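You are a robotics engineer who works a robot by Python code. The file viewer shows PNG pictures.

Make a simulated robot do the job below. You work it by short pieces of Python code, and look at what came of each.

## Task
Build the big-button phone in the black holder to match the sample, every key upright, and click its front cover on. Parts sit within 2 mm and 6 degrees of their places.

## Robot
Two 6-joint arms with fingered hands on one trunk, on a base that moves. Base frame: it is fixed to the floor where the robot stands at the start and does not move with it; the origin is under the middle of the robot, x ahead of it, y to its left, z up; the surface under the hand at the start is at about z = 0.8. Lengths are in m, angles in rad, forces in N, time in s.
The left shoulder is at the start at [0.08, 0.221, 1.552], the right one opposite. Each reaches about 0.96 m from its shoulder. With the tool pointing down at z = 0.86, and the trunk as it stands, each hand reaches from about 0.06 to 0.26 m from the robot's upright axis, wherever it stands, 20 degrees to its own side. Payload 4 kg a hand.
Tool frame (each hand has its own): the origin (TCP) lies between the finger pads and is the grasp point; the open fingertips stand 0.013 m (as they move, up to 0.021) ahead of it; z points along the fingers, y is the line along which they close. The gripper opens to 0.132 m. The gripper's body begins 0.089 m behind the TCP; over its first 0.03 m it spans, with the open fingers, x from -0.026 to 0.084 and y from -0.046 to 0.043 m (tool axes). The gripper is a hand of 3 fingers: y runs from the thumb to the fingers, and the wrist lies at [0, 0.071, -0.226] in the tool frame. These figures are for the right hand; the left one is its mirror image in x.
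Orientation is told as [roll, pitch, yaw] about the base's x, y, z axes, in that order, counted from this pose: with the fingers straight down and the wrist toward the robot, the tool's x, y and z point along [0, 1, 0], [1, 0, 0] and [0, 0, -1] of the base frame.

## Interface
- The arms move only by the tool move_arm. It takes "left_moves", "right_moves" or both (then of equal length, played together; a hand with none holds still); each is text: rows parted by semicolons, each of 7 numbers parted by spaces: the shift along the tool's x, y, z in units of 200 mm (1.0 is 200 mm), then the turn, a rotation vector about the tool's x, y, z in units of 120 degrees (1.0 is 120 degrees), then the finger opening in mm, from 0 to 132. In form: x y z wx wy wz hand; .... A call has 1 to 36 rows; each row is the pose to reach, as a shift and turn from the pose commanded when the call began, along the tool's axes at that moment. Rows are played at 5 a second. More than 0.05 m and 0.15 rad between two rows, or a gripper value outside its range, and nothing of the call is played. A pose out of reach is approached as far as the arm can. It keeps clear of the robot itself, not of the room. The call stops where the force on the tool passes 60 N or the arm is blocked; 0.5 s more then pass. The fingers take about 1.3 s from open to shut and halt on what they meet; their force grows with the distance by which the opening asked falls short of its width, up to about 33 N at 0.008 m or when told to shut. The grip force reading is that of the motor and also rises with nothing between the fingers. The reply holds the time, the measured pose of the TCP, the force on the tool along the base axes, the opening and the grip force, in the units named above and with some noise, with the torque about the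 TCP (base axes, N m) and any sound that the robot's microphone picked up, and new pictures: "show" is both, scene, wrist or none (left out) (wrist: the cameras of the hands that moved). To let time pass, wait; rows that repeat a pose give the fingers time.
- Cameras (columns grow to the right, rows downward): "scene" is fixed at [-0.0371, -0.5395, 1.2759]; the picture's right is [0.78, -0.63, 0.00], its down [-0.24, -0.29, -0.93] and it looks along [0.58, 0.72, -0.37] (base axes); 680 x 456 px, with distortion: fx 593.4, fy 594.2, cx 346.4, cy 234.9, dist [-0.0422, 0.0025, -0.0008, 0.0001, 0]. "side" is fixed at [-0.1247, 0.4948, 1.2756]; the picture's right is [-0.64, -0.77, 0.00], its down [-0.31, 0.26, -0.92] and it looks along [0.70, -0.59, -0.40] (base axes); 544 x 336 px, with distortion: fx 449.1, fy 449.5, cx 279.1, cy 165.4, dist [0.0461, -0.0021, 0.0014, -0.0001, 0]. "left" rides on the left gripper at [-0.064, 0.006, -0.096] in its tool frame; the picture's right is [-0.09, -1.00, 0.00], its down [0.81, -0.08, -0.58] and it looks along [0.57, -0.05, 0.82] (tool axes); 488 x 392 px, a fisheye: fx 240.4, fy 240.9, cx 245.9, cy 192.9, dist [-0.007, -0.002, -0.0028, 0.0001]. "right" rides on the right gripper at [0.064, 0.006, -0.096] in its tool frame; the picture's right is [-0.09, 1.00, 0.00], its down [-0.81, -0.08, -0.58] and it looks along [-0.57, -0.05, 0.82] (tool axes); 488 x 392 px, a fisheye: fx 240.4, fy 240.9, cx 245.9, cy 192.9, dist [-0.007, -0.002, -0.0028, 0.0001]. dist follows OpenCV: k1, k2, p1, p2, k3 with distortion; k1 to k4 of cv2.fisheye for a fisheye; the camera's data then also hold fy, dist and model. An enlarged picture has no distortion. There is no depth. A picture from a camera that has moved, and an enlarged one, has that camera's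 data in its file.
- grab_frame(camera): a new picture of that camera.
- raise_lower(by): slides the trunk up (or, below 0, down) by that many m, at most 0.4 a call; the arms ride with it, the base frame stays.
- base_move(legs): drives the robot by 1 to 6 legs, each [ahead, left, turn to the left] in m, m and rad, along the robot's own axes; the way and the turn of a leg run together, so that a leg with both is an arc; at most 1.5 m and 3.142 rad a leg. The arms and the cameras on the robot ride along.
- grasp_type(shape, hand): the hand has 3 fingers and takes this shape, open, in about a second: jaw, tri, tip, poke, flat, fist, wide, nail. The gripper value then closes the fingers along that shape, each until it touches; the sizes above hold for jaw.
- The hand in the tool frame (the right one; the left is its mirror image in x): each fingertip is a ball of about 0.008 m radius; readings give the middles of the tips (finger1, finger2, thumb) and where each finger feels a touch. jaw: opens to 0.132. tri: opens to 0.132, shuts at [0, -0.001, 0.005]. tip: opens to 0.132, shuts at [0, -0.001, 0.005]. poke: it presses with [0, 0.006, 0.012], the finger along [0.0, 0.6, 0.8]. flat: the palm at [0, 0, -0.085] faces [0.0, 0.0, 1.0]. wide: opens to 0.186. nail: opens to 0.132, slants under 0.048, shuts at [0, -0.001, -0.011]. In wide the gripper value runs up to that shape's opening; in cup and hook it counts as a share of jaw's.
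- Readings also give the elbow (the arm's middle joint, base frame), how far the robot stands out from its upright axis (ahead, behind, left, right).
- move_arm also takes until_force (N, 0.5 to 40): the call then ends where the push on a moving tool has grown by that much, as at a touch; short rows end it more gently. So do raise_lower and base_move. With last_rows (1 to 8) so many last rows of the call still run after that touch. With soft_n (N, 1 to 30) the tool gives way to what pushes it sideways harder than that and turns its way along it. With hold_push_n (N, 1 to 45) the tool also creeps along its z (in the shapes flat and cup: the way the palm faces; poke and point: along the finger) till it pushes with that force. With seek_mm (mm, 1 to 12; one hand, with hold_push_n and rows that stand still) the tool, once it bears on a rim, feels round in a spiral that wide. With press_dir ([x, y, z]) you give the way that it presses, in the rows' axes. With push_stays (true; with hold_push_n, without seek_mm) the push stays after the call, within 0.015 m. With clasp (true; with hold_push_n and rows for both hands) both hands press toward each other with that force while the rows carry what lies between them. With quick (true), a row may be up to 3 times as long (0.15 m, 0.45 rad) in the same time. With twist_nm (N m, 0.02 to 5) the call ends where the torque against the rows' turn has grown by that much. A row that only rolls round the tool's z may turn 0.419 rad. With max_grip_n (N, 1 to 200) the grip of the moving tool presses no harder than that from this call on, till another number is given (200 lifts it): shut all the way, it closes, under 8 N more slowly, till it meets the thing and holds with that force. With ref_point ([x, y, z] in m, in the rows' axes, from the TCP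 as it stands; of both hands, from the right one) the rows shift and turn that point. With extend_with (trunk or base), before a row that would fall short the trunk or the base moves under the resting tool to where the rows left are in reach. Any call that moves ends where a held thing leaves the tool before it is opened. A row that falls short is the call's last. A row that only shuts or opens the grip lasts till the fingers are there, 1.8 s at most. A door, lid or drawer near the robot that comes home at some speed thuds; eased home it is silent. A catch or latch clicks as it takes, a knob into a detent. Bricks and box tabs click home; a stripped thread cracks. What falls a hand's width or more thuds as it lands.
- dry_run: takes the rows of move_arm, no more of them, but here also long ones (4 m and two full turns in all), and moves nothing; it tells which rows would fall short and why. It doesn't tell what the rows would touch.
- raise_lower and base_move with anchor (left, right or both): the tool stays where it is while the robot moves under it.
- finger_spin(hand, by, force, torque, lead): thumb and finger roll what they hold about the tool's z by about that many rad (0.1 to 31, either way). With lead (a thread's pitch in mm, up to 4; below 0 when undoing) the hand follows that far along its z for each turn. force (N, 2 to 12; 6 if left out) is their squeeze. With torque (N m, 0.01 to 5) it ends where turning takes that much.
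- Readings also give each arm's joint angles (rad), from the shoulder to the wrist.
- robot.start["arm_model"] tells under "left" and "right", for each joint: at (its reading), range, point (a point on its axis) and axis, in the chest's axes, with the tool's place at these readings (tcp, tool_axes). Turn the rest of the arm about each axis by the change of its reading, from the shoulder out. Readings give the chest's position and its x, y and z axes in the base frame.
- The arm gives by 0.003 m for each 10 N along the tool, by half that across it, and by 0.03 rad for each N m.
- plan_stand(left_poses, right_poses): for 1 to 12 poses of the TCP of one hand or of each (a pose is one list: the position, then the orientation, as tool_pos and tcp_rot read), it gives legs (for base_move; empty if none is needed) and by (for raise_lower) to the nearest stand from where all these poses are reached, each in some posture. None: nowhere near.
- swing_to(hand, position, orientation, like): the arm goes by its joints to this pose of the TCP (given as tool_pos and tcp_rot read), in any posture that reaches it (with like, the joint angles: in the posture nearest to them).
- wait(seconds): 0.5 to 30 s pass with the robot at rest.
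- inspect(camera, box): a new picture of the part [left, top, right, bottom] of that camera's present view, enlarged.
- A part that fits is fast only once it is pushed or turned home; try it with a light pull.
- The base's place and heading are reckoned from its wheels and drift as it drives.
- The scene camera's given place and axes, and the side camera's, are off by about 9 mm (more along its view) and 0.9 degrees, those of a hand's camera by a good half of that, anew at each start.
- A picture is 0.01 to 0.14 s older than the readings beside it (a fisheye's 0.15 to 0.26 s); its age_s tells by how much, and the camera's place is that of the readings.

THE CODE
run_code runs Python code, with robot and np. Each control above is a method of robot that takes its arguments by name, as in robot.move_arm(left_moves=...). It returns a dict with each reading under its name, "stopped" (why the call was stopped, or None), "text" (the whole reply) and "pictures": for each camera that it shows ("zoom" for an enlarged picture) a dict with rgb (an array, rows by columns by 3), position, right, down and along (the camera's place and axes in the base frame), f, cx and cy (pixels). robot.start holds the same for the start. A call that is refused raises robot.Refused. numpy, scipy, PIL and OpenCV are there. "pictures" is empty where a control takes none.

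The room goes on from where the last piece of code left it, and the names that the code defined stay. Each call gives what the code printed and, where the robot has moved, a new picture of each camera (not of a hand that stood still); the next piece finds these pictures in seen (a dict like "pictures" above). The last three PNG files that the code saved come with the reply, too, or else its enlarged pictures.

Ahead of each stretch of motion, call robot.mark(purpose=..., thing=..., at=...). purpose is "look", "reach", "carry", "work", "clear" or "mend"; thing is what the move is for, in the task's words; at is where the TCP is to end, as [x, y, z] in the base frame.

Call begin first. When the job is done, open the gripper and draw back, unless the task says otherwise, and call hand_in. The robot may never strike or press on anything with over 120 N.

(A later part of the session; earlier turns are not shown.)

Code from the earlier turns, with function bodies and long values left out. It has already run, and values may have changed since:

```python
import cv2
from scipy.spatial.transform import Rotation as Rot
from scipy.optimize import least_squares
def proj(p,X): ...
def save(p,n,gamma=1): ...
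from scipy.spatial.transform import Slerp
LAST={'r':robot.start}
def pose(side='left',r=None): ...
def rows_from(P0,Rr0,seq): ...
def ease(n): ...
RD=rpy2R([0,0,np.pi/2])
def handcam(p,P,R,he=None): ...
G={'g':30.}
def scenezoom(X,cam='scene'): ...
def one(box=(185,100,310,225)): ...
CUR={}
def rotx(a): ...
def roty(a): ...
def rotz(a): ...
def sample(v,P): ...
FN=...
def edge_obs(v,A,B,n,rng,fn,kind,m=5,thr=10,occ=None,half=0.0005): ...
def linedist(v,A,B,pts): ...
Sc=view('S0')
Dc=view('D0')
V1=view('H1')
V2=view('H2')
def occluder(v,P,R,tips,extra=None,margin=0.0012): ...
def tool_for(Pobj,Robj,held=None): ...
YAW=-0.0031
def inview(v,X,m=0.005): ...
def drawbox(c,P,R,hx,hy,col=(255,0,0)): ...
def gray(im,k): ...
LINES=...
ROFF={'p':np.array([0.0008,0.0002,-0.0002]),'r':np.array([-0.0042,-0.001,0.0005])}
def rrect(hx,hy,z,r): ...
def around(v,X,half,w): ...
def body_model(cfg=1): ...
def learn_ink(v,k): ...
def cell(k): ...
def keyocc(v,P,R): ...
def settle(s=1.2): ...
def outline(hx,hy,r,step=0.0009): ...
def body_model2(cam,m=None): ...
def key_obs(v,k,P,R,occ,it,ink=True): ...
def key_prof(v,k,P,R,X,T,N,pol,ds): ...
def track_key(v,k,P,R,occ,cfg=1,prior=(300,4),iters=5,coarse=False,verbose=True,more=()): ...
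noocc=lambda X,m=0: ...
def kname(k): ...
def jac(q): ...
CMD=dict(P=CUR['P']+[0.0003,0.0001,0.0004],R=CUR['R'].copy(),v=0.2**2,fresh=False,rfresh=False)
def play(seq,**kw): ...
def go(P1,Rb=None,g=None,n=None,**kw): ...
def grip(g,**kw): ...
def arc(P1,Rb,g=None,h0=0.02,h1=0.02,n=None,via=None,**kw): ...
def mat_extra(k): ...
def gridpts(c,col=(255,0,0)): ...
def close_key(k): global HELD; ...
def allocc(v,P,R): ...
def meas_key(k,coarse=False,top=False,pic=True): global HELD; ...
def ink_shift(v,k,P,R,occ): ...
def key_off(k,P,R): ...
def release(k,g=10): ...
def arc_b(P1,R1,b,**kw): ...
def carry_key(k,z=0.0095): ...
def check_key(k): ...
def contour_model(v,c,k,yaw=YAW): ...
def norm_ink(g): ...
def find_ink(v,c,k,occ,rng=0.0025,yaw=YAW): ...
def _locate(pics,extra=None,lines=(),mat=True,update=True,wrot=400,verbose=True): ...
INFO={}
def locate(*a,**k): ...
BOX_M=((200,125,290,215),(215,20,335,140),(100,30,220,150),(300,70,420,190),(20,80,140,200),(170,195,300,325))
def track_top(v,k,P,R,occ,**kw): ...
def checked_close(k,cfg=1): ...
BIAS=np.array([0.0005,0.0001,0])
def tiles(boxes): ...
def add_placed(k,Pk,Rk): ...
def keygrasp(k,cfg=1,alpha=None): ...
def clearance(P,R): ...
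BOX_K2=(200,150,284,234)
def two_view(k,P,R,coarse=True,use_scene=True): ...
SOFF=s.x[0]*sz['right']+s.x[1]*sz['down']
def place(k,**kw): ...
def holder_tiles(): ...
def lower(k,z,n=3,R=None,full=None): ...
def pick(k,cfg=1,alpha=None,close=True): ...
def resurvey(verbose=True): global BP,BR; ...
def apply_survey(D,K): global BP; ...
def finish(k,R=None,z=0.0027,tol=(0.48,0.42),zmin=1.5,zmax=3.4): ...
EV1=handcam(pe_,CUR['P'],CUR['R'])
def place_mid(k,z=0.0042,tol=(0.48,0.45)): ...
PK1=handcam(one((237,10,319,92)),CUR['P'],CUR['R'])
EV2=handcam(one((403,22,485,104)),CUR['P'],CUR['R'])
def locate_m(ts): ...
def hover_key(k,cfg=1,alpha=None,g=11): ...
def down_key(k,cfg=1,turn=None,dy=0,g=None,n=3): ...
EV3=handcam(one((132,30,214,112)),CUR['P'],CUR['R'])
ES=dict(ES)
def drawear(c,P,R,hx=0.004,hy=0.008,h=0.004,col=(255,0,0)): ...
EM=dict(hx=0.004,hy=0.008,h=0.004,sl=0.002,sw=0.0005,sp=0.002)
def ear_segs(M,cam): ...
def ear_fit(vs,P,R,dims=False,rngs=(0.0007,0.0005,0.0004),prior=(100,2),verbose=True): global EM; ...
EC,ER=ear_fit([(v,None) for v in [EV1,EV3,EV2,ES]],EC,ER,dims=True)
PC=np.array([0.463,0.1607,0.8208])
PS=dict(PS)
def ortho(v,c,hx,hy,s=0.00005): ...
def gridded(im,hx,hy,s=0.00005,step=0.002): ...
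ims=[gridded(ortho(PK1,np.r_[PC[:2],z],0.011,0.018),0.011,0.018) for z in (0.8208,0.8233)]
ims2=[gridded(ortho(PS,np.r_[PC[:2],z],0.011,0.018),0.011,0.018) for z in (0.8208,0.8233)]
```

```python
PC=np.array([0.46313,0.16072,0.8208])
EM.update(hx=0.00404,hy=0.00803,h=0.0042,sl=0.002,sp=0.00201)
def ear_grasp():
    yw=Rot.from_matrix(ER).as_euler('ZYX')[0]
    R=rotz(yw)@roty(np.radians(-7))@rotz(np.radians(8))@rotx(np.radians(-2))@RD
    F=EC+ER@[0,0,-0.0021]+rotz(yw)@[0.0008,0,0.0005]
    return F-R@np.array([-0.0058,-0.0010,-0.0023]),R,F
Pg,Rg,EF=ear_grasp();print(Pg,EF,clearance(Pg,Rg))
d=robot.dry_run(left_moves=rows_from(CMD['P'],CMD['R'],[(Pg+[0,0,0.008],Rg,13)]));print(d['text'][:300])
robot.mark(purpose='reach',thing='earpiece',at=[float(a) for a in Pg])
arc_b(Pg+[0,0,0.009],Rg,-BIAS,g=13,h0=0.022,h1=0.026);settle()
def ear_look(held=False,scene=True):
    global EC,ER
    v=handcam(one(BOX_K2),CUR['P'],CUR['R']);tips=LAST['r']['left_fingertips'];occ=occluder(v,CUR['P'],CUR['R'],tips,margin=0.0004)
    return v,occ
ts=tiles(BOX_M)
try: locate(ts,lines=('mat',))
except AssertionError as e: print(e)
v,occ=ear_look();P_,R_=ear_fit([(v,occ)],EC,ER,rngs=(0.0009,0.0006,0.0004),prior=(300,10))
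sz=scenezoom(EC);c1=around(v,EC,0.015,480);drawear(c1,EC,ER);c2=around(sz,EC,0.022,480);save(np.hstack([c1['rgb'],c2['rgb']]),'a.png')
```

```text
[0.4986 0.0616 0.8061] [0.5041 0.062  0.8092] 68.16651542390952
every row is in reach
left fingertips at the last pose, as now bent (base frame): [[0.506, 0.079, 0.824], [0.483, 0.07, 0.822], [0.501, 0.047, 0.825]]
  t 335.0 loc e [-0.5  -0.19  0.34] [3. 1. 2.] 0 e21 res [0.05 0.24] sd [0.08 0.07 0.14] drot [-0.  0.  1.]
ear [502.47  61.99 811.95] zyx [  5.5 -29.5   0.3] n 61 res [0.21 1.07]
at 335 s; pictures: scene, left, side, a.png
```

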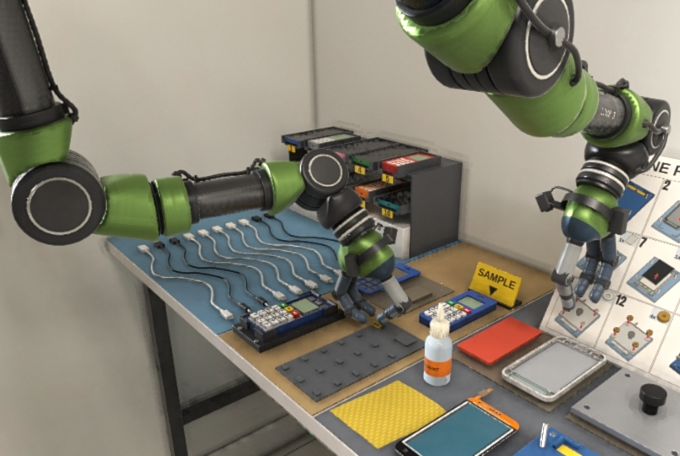

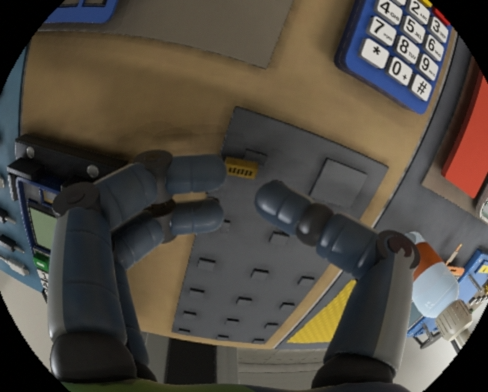

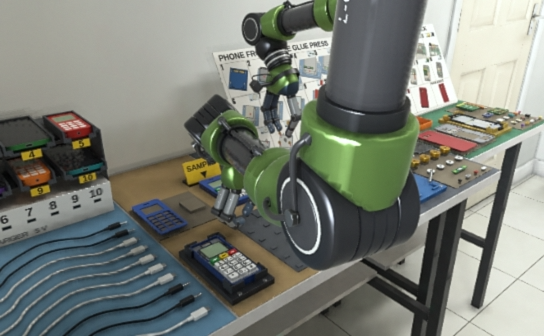

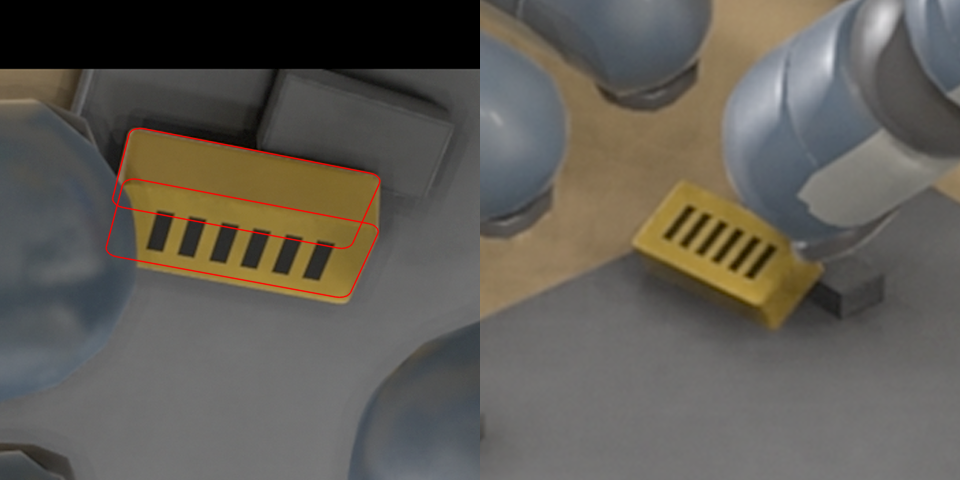

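```python
def ear_tiles(): return [one((200,125,290,215)),one((335,0,455,120)),one((210,90,330,210)),one((300,120,420,240)),one((160,225,290,355)),one((230,270,350,390))]
ts=ear_tiles();locate(ts,lines=('mat',))
Pr,Rr=pose();print('reading',np.round((Pr-ROFF['p']-CUR['P'])*1000,2))
v,occ=ear_look();P_,R_=ear_fit([(v,occ)],EC,ER,rngs=(0.0006,0.0004),prior=(300,10))
EV4=v
P_,R_=ear_fit([(v,occ)]+[(x,None) for x in (EV1,EV3,EV2)],EC,ER,rngs=(0.0006,0.0004),prior=(300,10))
P_,R_=ear_fit([(v,occ)]+[(x,None) for x in (EV1,EV3,EV2,ES)],EC,ER,rngs=(0.0006,0.0004),prior=(300,10))
sz=scenezoom(np.array([0.385,0.161,0.828]));save(sz,'b.png',0.7)
```

```text
t 335.0 loc e [-0.17 -0.06  0.09] [1. 1. 1.] #,*,0,1,2,3,4,5,6,7,8,9,G,R,Y e49 res [0.04 0.25] sd [0.04 0.04 0.08] drot [-1.  0.  1.]
reading [-0.11 -0.36 -1.39]
ear [502.42  61.97 811.93] zyx [  5.5 -30.    0.2] n 61 res [0.21 1.26]
ear [502.27  61.8  810.57] zyx [  5.5 -29.2   0.3] n 262 res [0.34 1.25]
ear [502.27  61.8  810.55] zyx [  5.6 -29.2   0.1] n 331 res [0.29 1.07]
at 335 s; pictures: b.png
```

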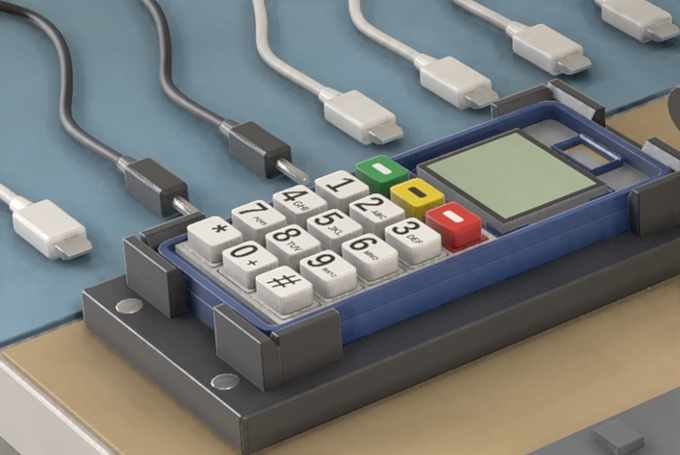

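```python
EC,ER=P_,R_
Pg,Rg,EF=ear_grasp();Rg=CMD['R'];Pg=EF-Rg@np.array([-0.0058,-0.0010,-0.0023])
robot.mark(purpose='reach',thing='earpiece',at=[float(a) for a in Pg]);go(Pg,Rg,None,n=3);settle()
locate(ear_tiles(),lines=('mat',));print('pinch pt in tool',np.round(CUR['R'].T@(EF-CUR['P'])*1000,2),LAST['r']['left_mean force'],LAST['r'].get('left_touch'))
Pr,Rr=pose();print('reading',np.round((Pr-ROFF['p']-CUR['P'])*1000,2))
v,occ=ear_look();P_,R_=ear_fit([(v,occ)],EC,ER,rngs=(0.0006,0.0004),prior=(300,10))
sz=scenezoom(EC);c1=around(v,EC,0.015,480);drawear(c1,EC,ER);c2=around(sz,EC,0.018,480);save(np.hstack([c1['rgb'],c2['rgb']]),'a.png')
```

```text
t 337.1 loc e [0.31 0.31 0.34] [1. 1. 1.] #,*,0,1,2,3,4,5,6,7,8,9,G,R,Y e45 res [0.08 0.26] sd [0.04 0.04 0.08] drot [-1.  0.  1.]
pinch pt in tool [-5.39 -1.22 -2.  ] [0.18, 0.14, 0.05] None
reading [ 0.13 -1.36 -0.52]
ear [502.34  61.95 811.63] zyx [  5.6 -29.4   0.1] n 66 res [0.2  1.34]
at 337 s; pictures: scene, left, side, a.png
```

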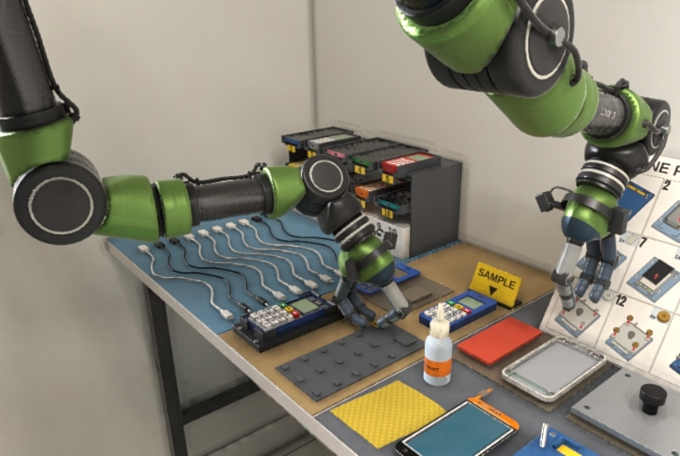

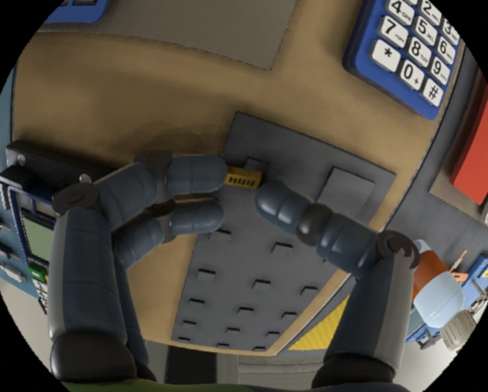

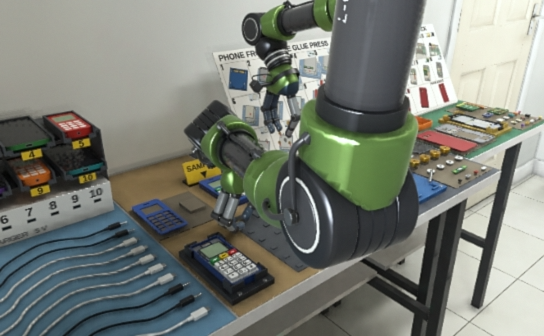

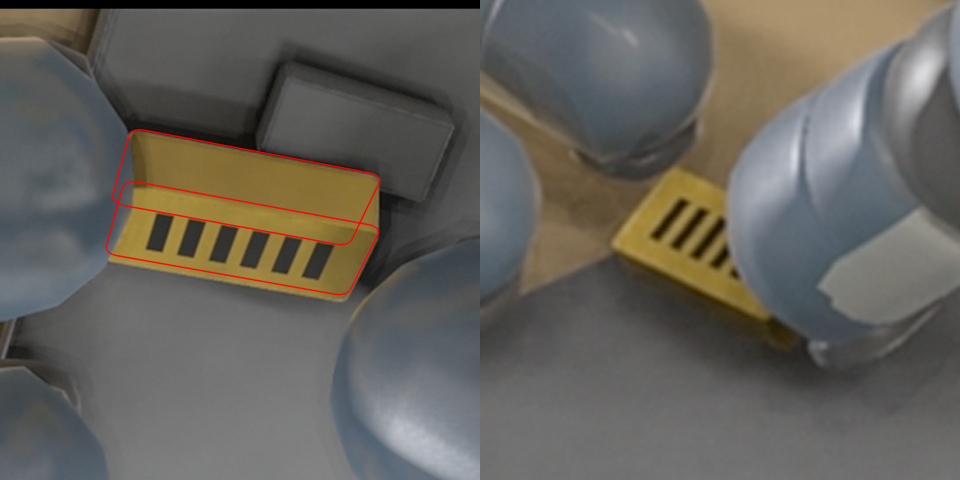

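```python
grip(2,max_grip_n=3);settle(0.6);r=LAST['r'];print('tips',r['left_fingertips'],'touch',r.get('left_touch'),'F',r['left_mean force'],r['left_gripper_force'],r['left_grip_width'])
locate(ear_tiles(),lines=('mat',))
v,occ=ear_look();P_,R_=ear_fit([(v,occ)],EC,ER,rngs=(0.0009,0.0006,0.0004),prior=(1500,10))
sz=scenezoom(EC);c1=around(v,EC,0.015,480);drawear(c1,P_,R_);c2=around(sz,EC,0.018,480);save(np.hstack([c1['rgb'],c2['rgb']]),'a.png')
```

```text
tips [[-0.0111, 0.0122, -0.0094], [0.0121, 0.007, -0.0109], [-0.0001, -0.0113, -0.0121]] touch [[-0.0067, 0.0068, -0.0021], None, [-0.0056, -0.0096, -0.0024]] F [-0.16, 0.0, 0.29] 3.2 0.0032
  t 338.7 loc e [0.17 0.2  0.2 ] [1. 1. 1.] #,*,0,1,2,3,4,5,6,7,8,9,G,R,Y e47 res [0.09 0.26] sd [0.03 0.04 0.07] drot [-1.  0.  1.]
ear [502.17  61.91 812.32] zyx [  6.8 -25.4  -3. ] n 48 res [0.21 0.7 ]
at 339 s; pictures: scene, left, side, a.png
```

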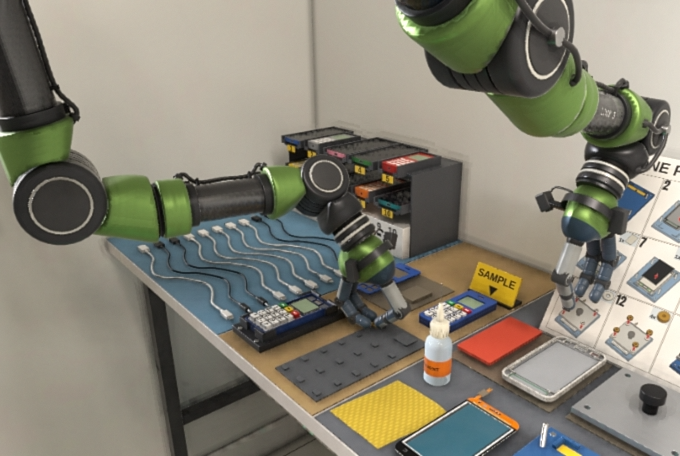

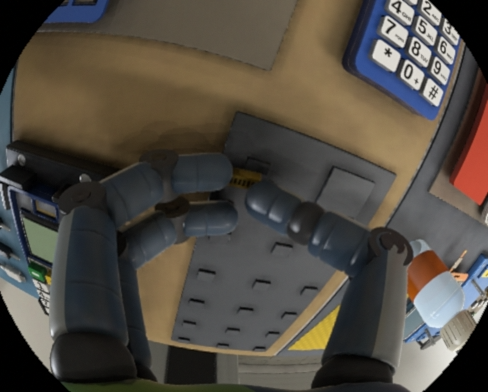

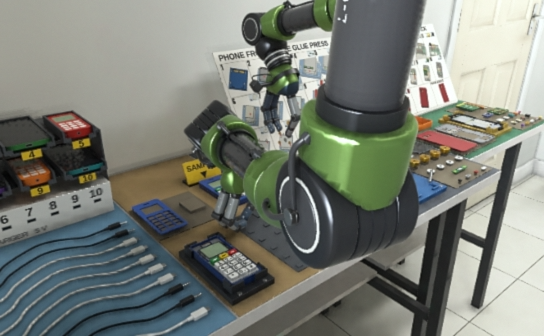

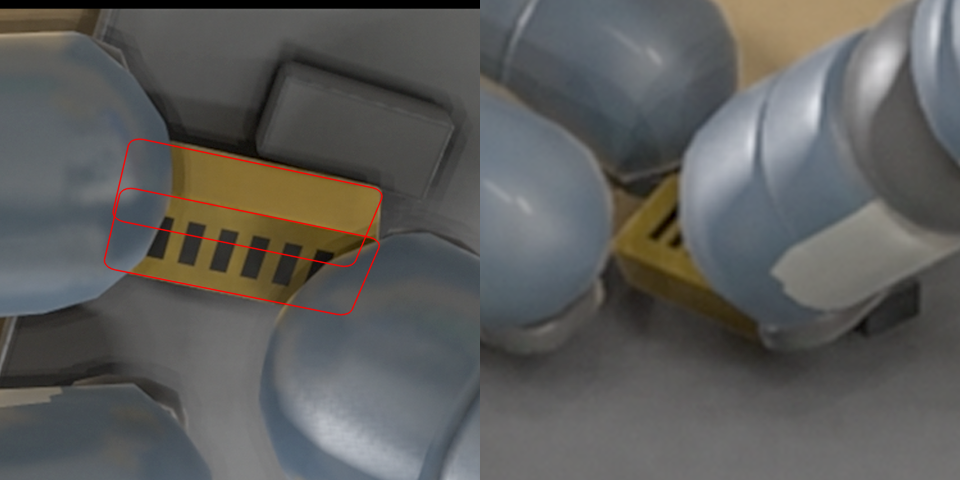

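```python
def ear_two(P,R,rngs=(0.0009,0.0006,0.0004),prior=(300,6),name='a.png'):
    v,occ=ear_look();sz=dict(scenezoom(P));sz['position']=sz['position']+SOFF
    oc2=occluder(sz,CUR['P'],CUR['R'],LAST['r']['left_fingertips'],margin=0.0008)
    P,R=ear_fit([(v,occ),(sz,oc2)],P,R,rngs=rngs,prior=prior)
    c1=around(v,P,0.015,480);drawear(c1,P,R);c2=around(sz,P,0.018,480);drawear(c2,P,R);save(np.hstack([c1['rgb'],c2['rgb']]),name);return P,R
# calibrate the model so that the close hand view agrees with the multi-view pose
EMsave=dict(EM)
for h_ in (0.0042,0.0040,0.0044):
    EM['h']=h_;print(h_);ear_fit([(EV4,occluder(EV4,CUR['P']+[0,0,0.009],CUR['R'],[[-0.012,0.0145,-0.011],[0.012,0.0145,-0.011],[0,-0.0155,-0.011]]))],EC,ER,rngs=(0.0006,0.0004),prior=(100,2))
EM=dict(EMsave)
P_,R_=ear_two(EC+[-0.0005,0,0],R_)
```

```text
0.0042
ear [502.39  61.95 811.86] zyx [  5.5 -29.8   0.4] n 65 res [0.21 1.21]
0.004
ear [502.33  61.93 811.73] zyx [  5.6 -29.8   0.2] n 65 res [0.2  1.55]
0.0044
ear [502.31  61.93 811.7 ] zyx [  5.6 -29.8   0.2] n 65 res [0.18 0.47]
ear [501.65  61.69 811.2 ] zyx [  7.3 -24.   -4.3] n 61 res [0.28 0.71]
at 339 s; pictures: a.png
```

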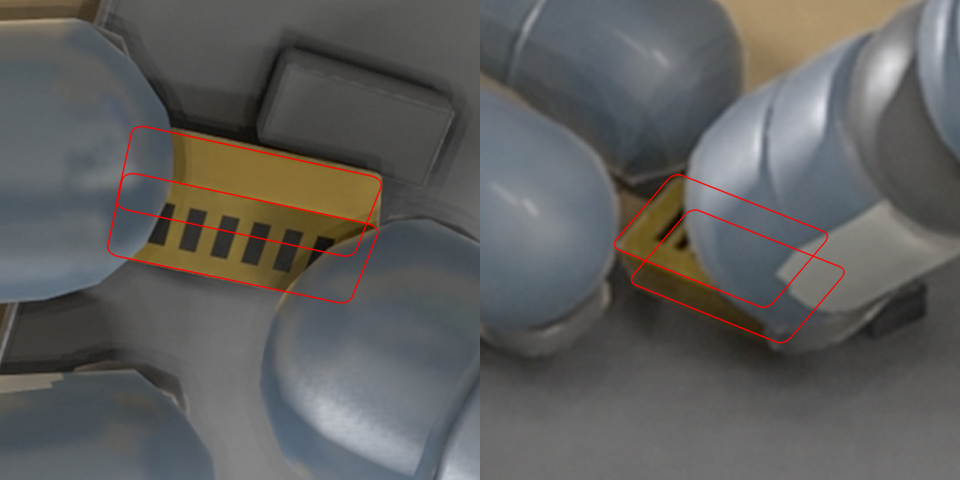

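```python
oc4=occluder(EV4,CUR['P']+[0,0,0.009],CUR['R'],[[-0.012,0.0145,-0.011],[0.012,0.0145,-0.011],[0,-0.0155,-0.011]])
EM['h']=0.0044
ear_fit([(EV4,oc4)],EC,ER,dims=False)
for v_ in (EV1,EV3): ear_fit([(v_,None)],EC,ER)
E0=ear_fit([(EV4,oc4)]+[(x,None) for x in (EV1,EV3,EV2,ES)],EC,ER,dims=True);print({k:round(x*1000,2) for k,x in EM.items()})
EM.update(h=0.0044)
P_,R_=ear_two(P_,R_)
print(np.round((P_+np.array([[sx*EM['hx'],sy*EM['hy'],z] for z in(-EM['h'],) for sx in(1,-1) for sy in(1,-1)])@R_.T)*1000,2))
```

```text
ear [502.19  61.88 811.43] zyx [  5.7 -29.5   0. ] n 65 res [0.18 0.47]
ear [502.26  61.81 810.54] zyx [  5.7 -29.4   0. ] n 70 res [0.22 0.67]
ear [502.24  61.82 810.5 ] zyx [  5.4 -28.6   0.5] n 70 res [0.19 0.67]
ear [502.27  61.8  810.54] zyx [  5.6 -29.8   0.1] n 332 res [0.29 1.04]
{'hx': np.float64(4.12), 'hy': np.float64(8.07), 'h': np.float64(4.15), 'sl': np.float64(2.02), 'sw': np.float64(0.54), 'sp': np.float64(2.02)}
ear [501.64  61.69 811.24] zyx [  7.3 -24.7  -4.6] n 61 res [0.29 0.7 ]
[[506.45  70.07 808.38]
 [507.96  54.03 809.56]
 [499.03  69.11 804.94]
 [500.55  53.08 806.12]]
at 339 s; pictures: a.png
```

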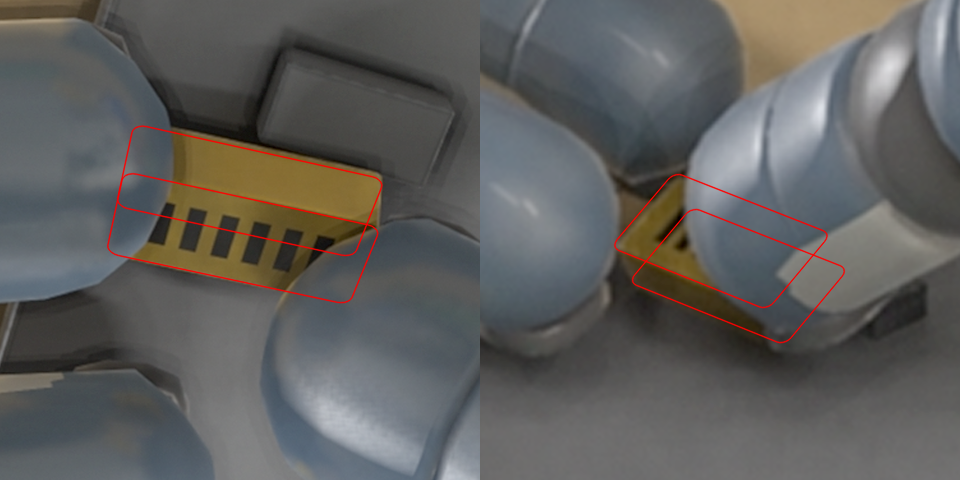

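```python
HELD=(CUR['R'].T@(P_-CUR['P']),CUR['R'].T@R_);print(HELD[0]*1000)
RE_T=rotz(YAW)@roty(np.radians(-10))
def ear_target(zb,R=RE_T):  # bottom face centre over the pocket centre
    return np.r_[PC[:2],zb]+R@[0,0,EM['h']]
Pt,Rt=tool_for(ear_target(0.8247+0.0075),RE_T);print(Pt,np.degrees(Rot.from_matrix(Rt@RD.T).as_euler('ZYX')))
robot.mark(purpose='carry',thing='earpiece',at=[float(a) for a in Pt-[0,0,0.0075]])
arc_b(Pt,Rt,BIAS,h0=0.036,h1=0.02);settle()
p=robot.grab_frame(camera='left')['pictures']['left'];save(cv2.resize(p['rgb'],None,fx=2,fy=2,interpolation=cv2.INTER_CUBIC),'b.png',0.8)
print(LAST['r'].get('left_touch'))
```

```text
[-3.1928 -1.0527 -4.304 ]
[0.4585 0.1615 0.8327] [7.5864 7.1514 3.3264]
[[-0.0068, 0.0062, -0.0027], None, [-0.0049, -0.0115, -0.001]]
at 342 s; pictures: scene, left, side, b.png
```

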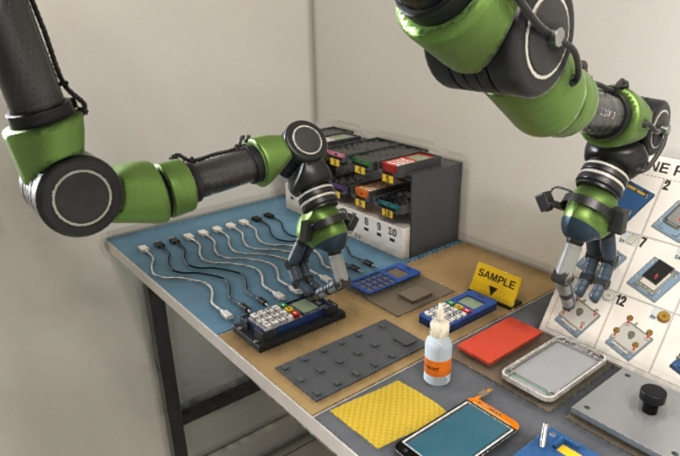

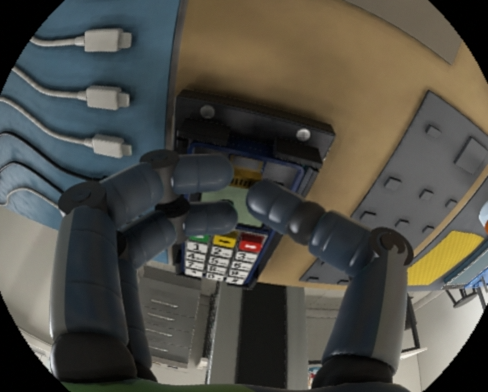

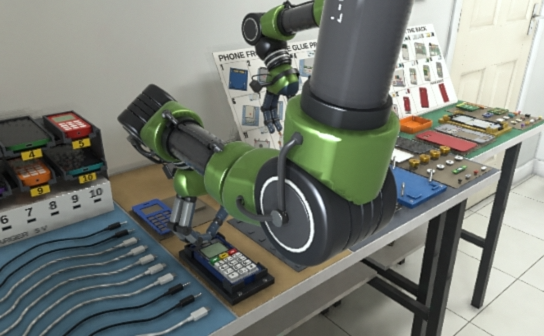

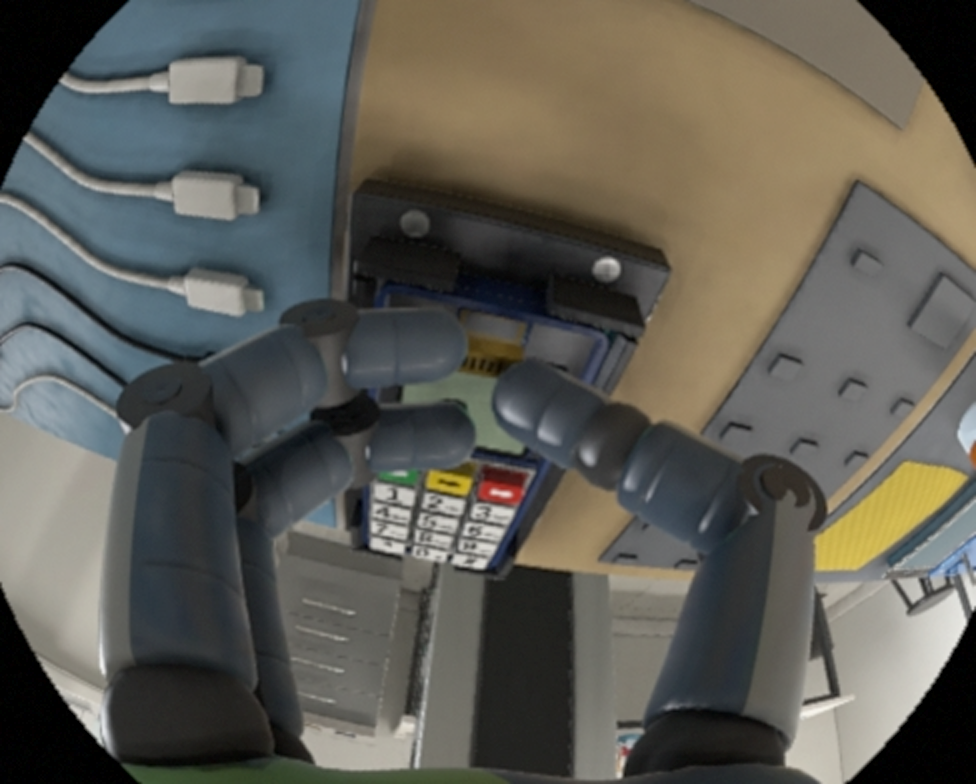

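```python
def pk_tiles(): return [one((175,205,275,305)),one((360,75,488,203)),one((290,170,410,290)),one((195,125,295,225))]
def drawpocket(c):
    drawbox(c,np.r_[PC[:2],0.8234],rotz(YAW),0.0055,0.0096,(0,255,0));drawbox(c,PC,rotz(YAW),0.004,0.008,(0,255,255))
def ear_meas(refit=True):
    global HELD
    locate(pk_tiles(),lines=('mat',))
    P,R=CUR['P']+CUR['R']@HELD[0],CUR['R']@HELD[1]
    v,occ=ear_look();sz=dict(scenezoom(P));sz['position']=sz['position']+SOFF
    oc2=occluder(sz,CUR['P'],CUR['R'],LAST['r']['left_fingertips'],margin=0.0008)
    P2,R2=ear_fit([(v,occ),(sz,oc2)],P,R,rngs=(0.0007,0.0005,0.0004),prior=(1000,8));print('  shift in hand',np.round(CUR['R'].T@(P2-P)*1000,2))
    if refit: P,R=P2,R2;HELD=(CUR['R'].T@(P-CUR['P']),CUR['R'].T@R)
    B=P-R@[0,0,EM['h']];print('  bottom centre off',np.round((B-PC)*1000,2),'F',LAST['r']['left_mean force'])
    c1=around(v,P-[0,0,0.005],0.018,480);drawear(c1,P,R,h=EM['h']);drawpocket(c1);c2=around(sz,P-[0,0,0.004],0.02,480);drawear(c2,P,R,h=EM['h']);drawpocket(c2);save(np.hstack([c1['rgb'],c2['rgb']]),'a.png');return P,R,B
P_,R_,B_=ear_meas()
```

```text
t 342.3 loc e [-0.09  0.75 -1.21] [-2.  5.  3.] #,*,0,1,2,3,4,5,6,7,8,9,R,Y e3 res [0.22 0.66] sd [0.17 0.06 0.13] drot [-1.  0.  2.]
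ear [462.49 160.89 835.51] zyx [-1.7 -9.4  4.1] n 54 res [0.24 1.91]
  shift in hand [-0.08 -0.61 -0.26]
  bottom centre off [ 0.09  0.46 10.38] F [0.44, -0.07, 0.0]
at 342 s; pictures: a.png
```

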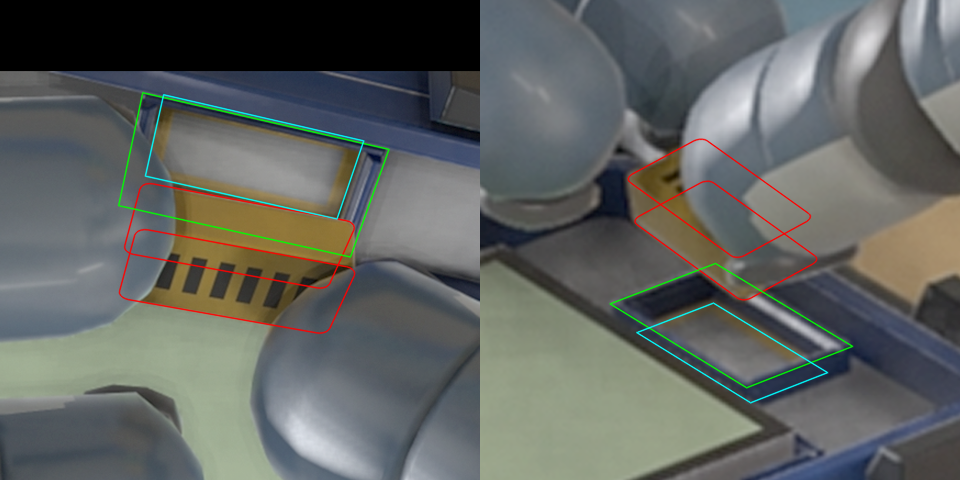

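```python
Rw=rotz(YAW)@roty(np.radians(-10))@rotx(np.radians(0.8))
Rt=Rw@HELD[1].T@(CUR['R'].T@CMD['R']);Pt=ear_target(0.8248,Rw)-(Rw@HELD[1].T)@HELD[0]
P0=CMD['P'].copy();d=Pt-P0;print(d*1000);sl=Slerp([0,1],Rot.from_matrix([CMD['R'],Rt]))
robot.mark(purpose='carry',thing='earpiece',at=[float(a) for a in Pt])
play([(P0+d*[min(1,2*s),min(1,2*s),s],sl(min(1,2*s)).as_matrix(),G['g']) for s in ease(3)]);settle()
P_,R_,B_=ear_meas();print(LAST['r'].get('left_touch'))
```

```text
[-0.1389 -0.2406 -6.9389]
  t 344.5 loc e [ 0.11 -0.35 -0.58] [1. 0. 4.] #,*,0,1,2,3,4,5,6,7,8,9,G,R,Y e8 res [0.24 0.58] sd [0.13 0.05 0.1 ] drot [-1. -1.  1.]
ear [462.79 160.23 828.99] zyx [ -0.2 -10.9   2.1] n 52 res [0.26 1.9 ]
  shift in hand [-0.26 -0.13 -0.46]
  bottom centre off [ 0.49 -0.34  3.87] F [-0.38, -0.09, 0.55]
[[-0.0084, 0.0061, -0.0034], None, [-0.0048, -0.0104, -0.0009]]
at 344 s; pictures: scene, left, side, a.png
```

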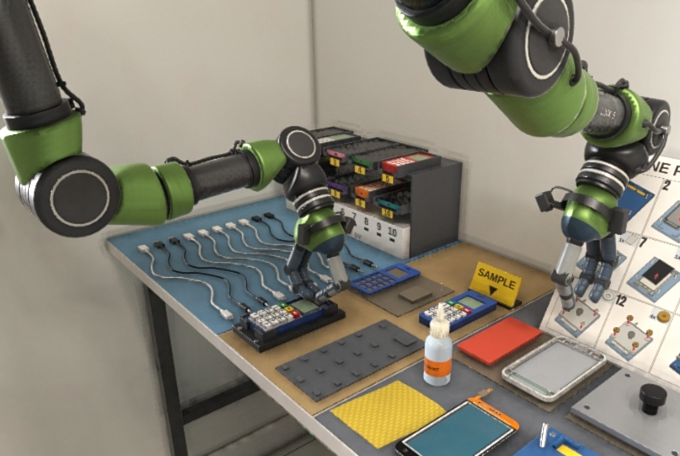

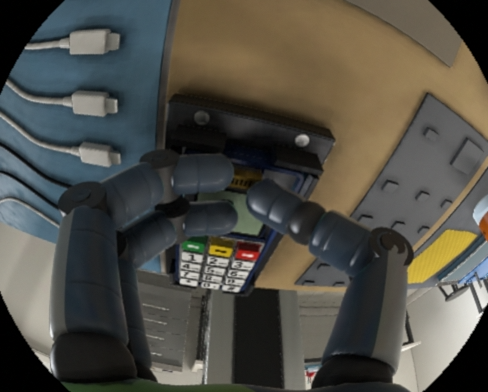

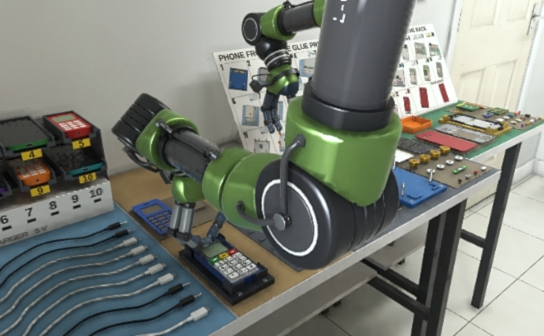

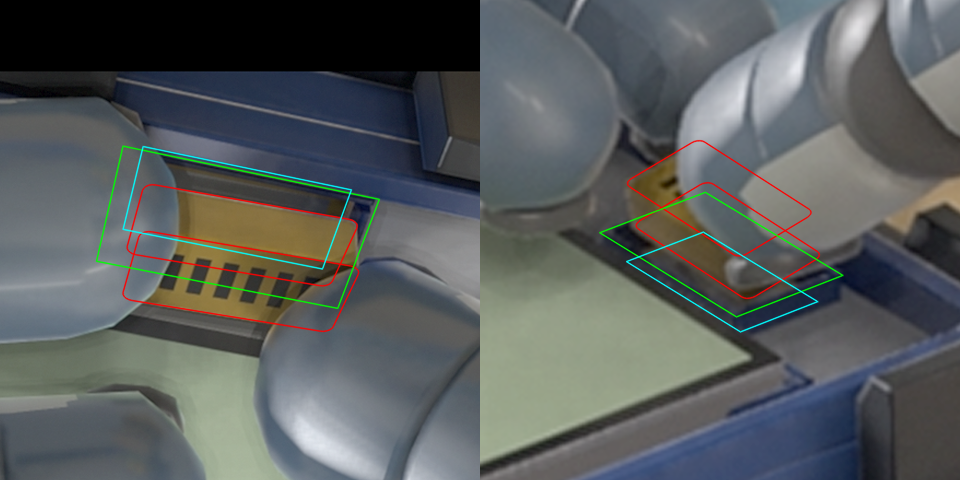

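```python
robot.mark(purpose='clear',thing='earpiece',at=[float(a) for a in CMD['P']]);grip(11);settle(0.8)
locate(pk_tiles(),lines=('mat',))
Pe=PC+[0,0,EM['h']-0.0002];Re=rotz(YAW)
v,occ=ear_look();sz=dict(scenezoom(Pe));sz['position']=sz['position']+SOFF
c1=around(v,Pe-[0,0,0.002],0.016,480);drawear(c1,Pe,Re);c2=around(sz,Pe-[0,0,0.002],0.018,480);drawear(c2,Pe,Re);save(np.hstack([c1['rgb'],c2['rgb']]),'a.png')
oc2=occluder(sz,CUR['P'],CUR['R'],LAST['r']['left_fingertips'],margin=0.0008)
ear_fit([(v,occ),(sz,oc2)],Pe,Re,rngs=(0.0007,0.0005,0.0004),prior=(1000,8));print(Pe)
```

```text
t 346.2 loc e [ 0.16 -0.21 -0.42] [1. 0. 3.] #,*,0,1,2,3,4,5,6,7,8,9,G,R,Y e8 res [0.23 0.58] sd [0.13 0.05 0.1 ] drot [-1. -1.  1.]
ear [463.4  160.75 825.3 ] zyx [-0.1 -1.5  0.2] n 77 res [0.16 0.55]
[0.4631 0.1607 0.825 ]
at 346 s; pictures: scene, left, side, a.png
```

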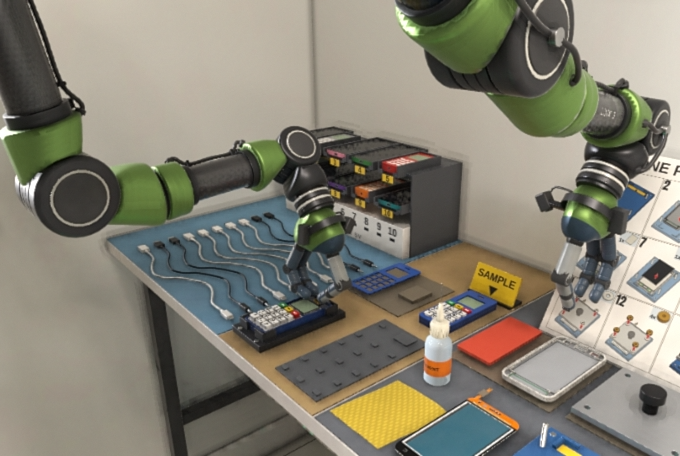

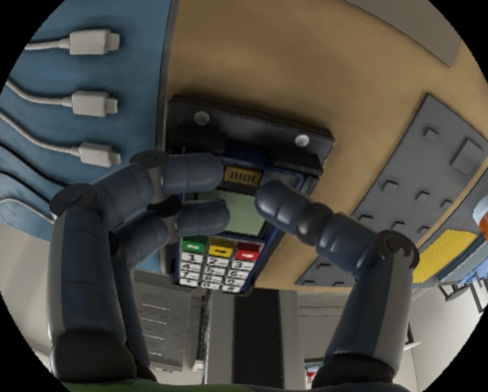

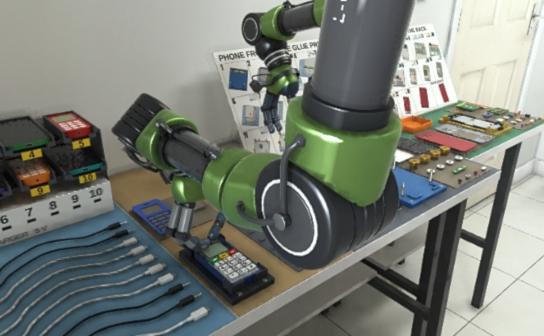

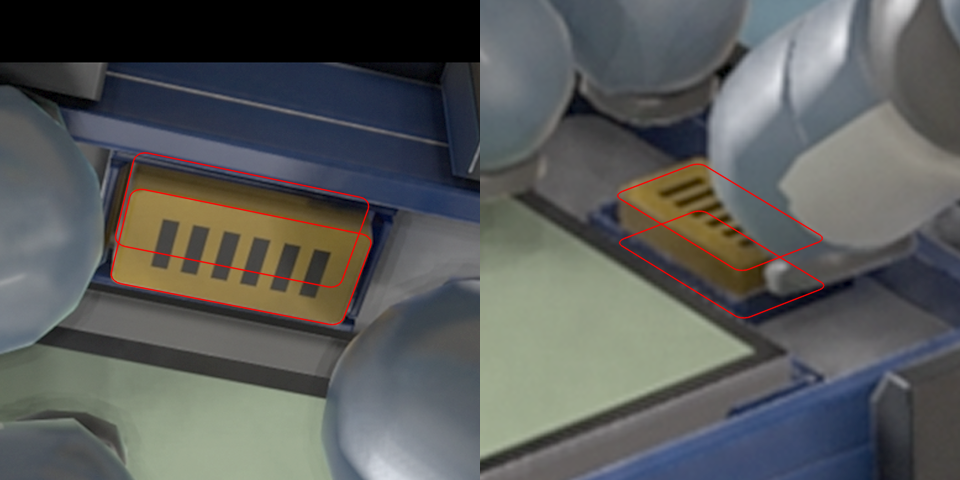

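```python
CC=np.array([0.6215,0.1705,0.8135])
s1=scenezoom(CC);save(s1,'a.png',0.7)
s2=scenezoom(np.array([0.625,0.007,0.815]));save(s2,'b.png',0.7)
for n_ in ('V1','V2','Sc','Dc'):
    x=globals()[n_];print(n_,x['rgb'].shape,np.round(x['position'],3),x['f'])
ims=[ortho(x,CC,0.08,0.045,0.0002) for x in (V1,V2,Sc,Dc)]
save(np.hstack(ims),'c.png')
```

```text
V1 (1568, 1369, 3) [0.686 0.101 1.117] 1300
V2 (1568, 1445, 3) [0.685 0.101 1.008] 1150
Sc (993, 1815, 3) [-0.038 -0.535  1.284] 3440.366666666667
Dc (1002, 1344, 3) [-0.114  0.495  1.267] 2630.4666666666667
at 346 s; pictures: a.png, b.png, c.png
```

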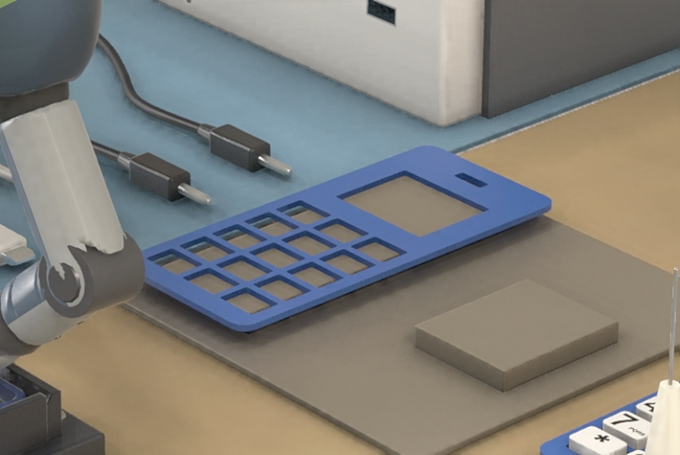

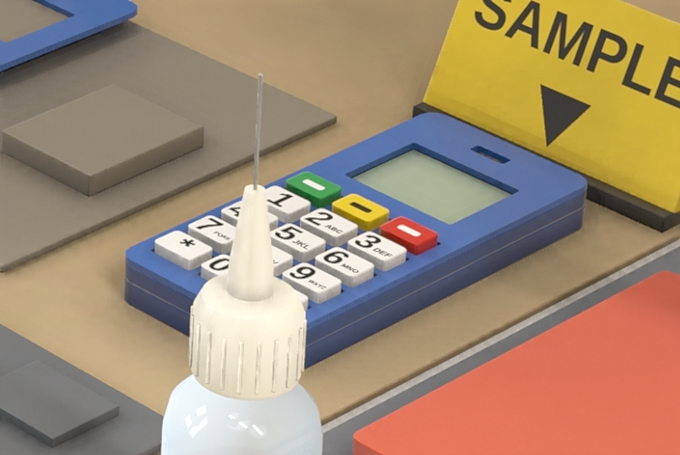

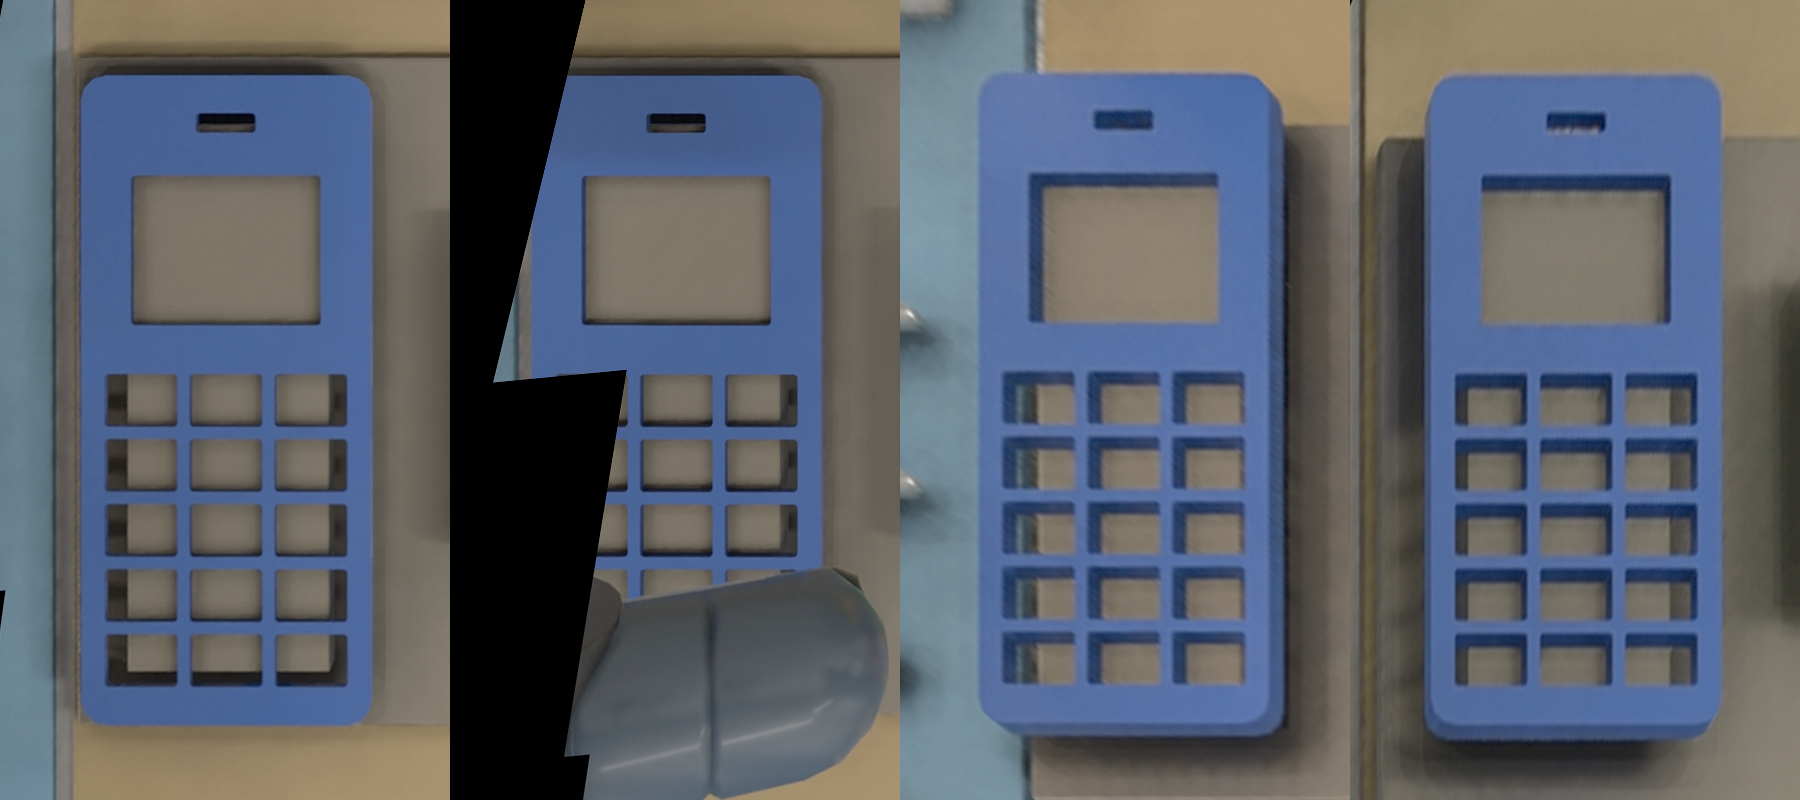

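```python
CM=dict(hx=0.065,hy=0.029,wx=0.030,whx=0.015,whyy=0.019,kx=-0.026,khx=0.0053,khy=0.0073,t=0.0022)
FN['blu']=lambda c:(c[...,2]-c[...,0])/(c.sum(-1)/3+30)*150
def cover_segs(M,cam,holes=True):
    S=[];A=np.array;t=M['t']
    def rect(cx,cy,hx,hy,sg,mx,my,m):
        # sg=+1 outer outline, -1 hole; silhouette is the lower edge where that wall faces the camera
        for s in (1,-1):
            n=A([s*sg,0,0.]);X=A([cx+s*hx,cy,0]);z=-t if n@(cam-X)>0 else 0
            S.append((A([cx+s*hx,cy+hy-my,z]),A([cx+s*hx,cy-hy+my,z]),n,'blu',-1,m[1]))
            n=A([0,s*sg,0.]);X=A([cx,cy+s*hy,0]);z=-t if n@(cam-X)>0 else 0
            S.append((A([cx+hx-mx,cy+s*hy,z]),A([cx-hx+mx,cy+s*hy,z]),n,'blu',-1,m[0]))
    rect(0,0,M['hx'],M['hy'],1,0.008,0.008,(14,7));rect(M['wx'],0,M['whx'],M['whyy'],-1,0.005,0.005,(5,6))
    if holes:
        for i in range(5):
            for j in range(3): rect(M['kx']+(i-2)*0.013,(1-j)*0.017,M['khx'],M['khy'],-1,0.0042,0.0045,(2,2))
    return S
def cover_fit(vs,P,R,dims=False,rngs=(0.0015,0.0008,0.0006),prior=(50,20),holes=True,verbose=True):
    global CM
    P0,R00=P.copy(),R.copy();keys=list(CM)
    for rng in rngs:
        lo=[]
        for v,occ in vs:
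            cam=R.T@(v['position']-P)
            for j,(A,B,n,fn,kind,m) in enumerate(cover_segs(CM,cam,holes)):
                o=edge_obs(v,P+R@A,P+R@B,R@n,rng,fn,kind,m=m,thr=8,occ=lambda X:(occ is not None and occ(X)) or (X-v['position'])@v['along']<0.03 or not inview(v,X,0.0015))
                if o: lo.append((v,cam,j,o))
        def f(x):
            Pn,Rn=P+x[:3],Rot.from_rotvec(x[3:6]).as_matrix()@R;M={k:CM[k]+(x[6+i] if dims else 0) for i,k in enumerate(keys)};C={};r=[]
            for v,cam,j,o in lo:
                if id(v) not in C: C[id(v)]=cover_segs(M,cam,holes)
                A,B=C[id(v)][j][:2];r.append(linedist(v,Pn+Rn@A,Pn+Rn@B,o))
            return np.concatenate(r+[Rot.from_matrix(Rn@R00.T).as_rotvec()*prior[1],(Pn-P0)*prior[0]])
        n=6+len(keys)*dims;s=least_squares(f,np.zeros(n),x_scale=([.001]*3+[.02]*3+[.001]*9)[:n],loss='cauchy',f_scale=0.6);P,R=P+s.x[:3],Rot.from_rotvec(s.x[3:6]).as_matrix()@R
        if dims: CM={k:CM[k]+s.x[6+i] for i,k in enumerate(keys)}
    INFO['clo']=lo;J=s.jac;sd=np.sqrt(np.diag(np.linalg.inv(J.T@J)))[:6]*0.4*1000
    if verbose: print('cover',np.round(P*1000,2),'mrad',np.round(Rot.from_matrix(R).as_rotvec()*1000,1),'n',len(s.fun)-6,'res',np.round(np.percentile(np.abs(s.fun[:-6]),[50,90]),2),'sd',np.round(sd,2))
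    return P,R
CR=rotz(YAW)
CC,CR=cover_fit([(x,None) for x in (V1,V2,Sc,Dc)],CC,CR,dims=True);print({k:round(float(x)*1000,2) for k,x in CM.items()})
for x in (V1,V2,Sc,Dc): cover_fit([(x,None)],CC,CR,prior=(2000,100))
c0=np.array([0.6215,0.165,0]);ims=[gridded(ortho(V1,c0+[0,0,z],0.075,0.09,0.0002),0.075,0.09,0.0002,0.01) for z in (0.8112,0.803)]
save(np.hstack(ims),'a.png')
ims=[gridded(ortho(x,c0+[0,0,0.8112],0.075,0.09,0.0002),0.075,0.09,0.0002,0.01) for x in (Sc,Dc)]
save(np.hstack(ims),'b.png')
```

```text
cover [621.61 170.4  813.77] mrad [-1.6  0.7 -2.8] n 648 res [0.23 0.8 ] sd [0.03 0.01 0.02 0.64 0.32 0.26]
{'hx': 65.07, 'hy': 29.03, 'wx': 29.87, 'whx': 14.97, 'whyy': 18.96, 'kx': -26.13, 'khx': 5.33, 'khy': 7.22, 't': 1.75}
cover [621.71 170.39 814.06] mrad [-7.8 -1.1 -2.1] n 184 res [0.19 0.72] sd [0.02 0.03 0.11 2.24 1.55 0.46]
cover [621.57 170.35 813.71] mrad [-10.9   1.   -2.2] n 104 res [0.27 0.64] sd [0.02 0.02 0.06 1.99 1.77 0.6 ]
cover [621.68 170.38 813.81] mrad [-0.9  0.8 -3.5] n 180 res [0.12 0.4 ] sd [0.13 0.14 0.09 0.81 0.52 1.01]
cover [621.59 170.28 813.65] mrad [ 0.1  1.1 -3.6] n 183 res [0.14 0.62] sd [0.17 0.08 0.11 1.13 0.52 0.83]
at 346 s; pictures: a.png, b.png
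```

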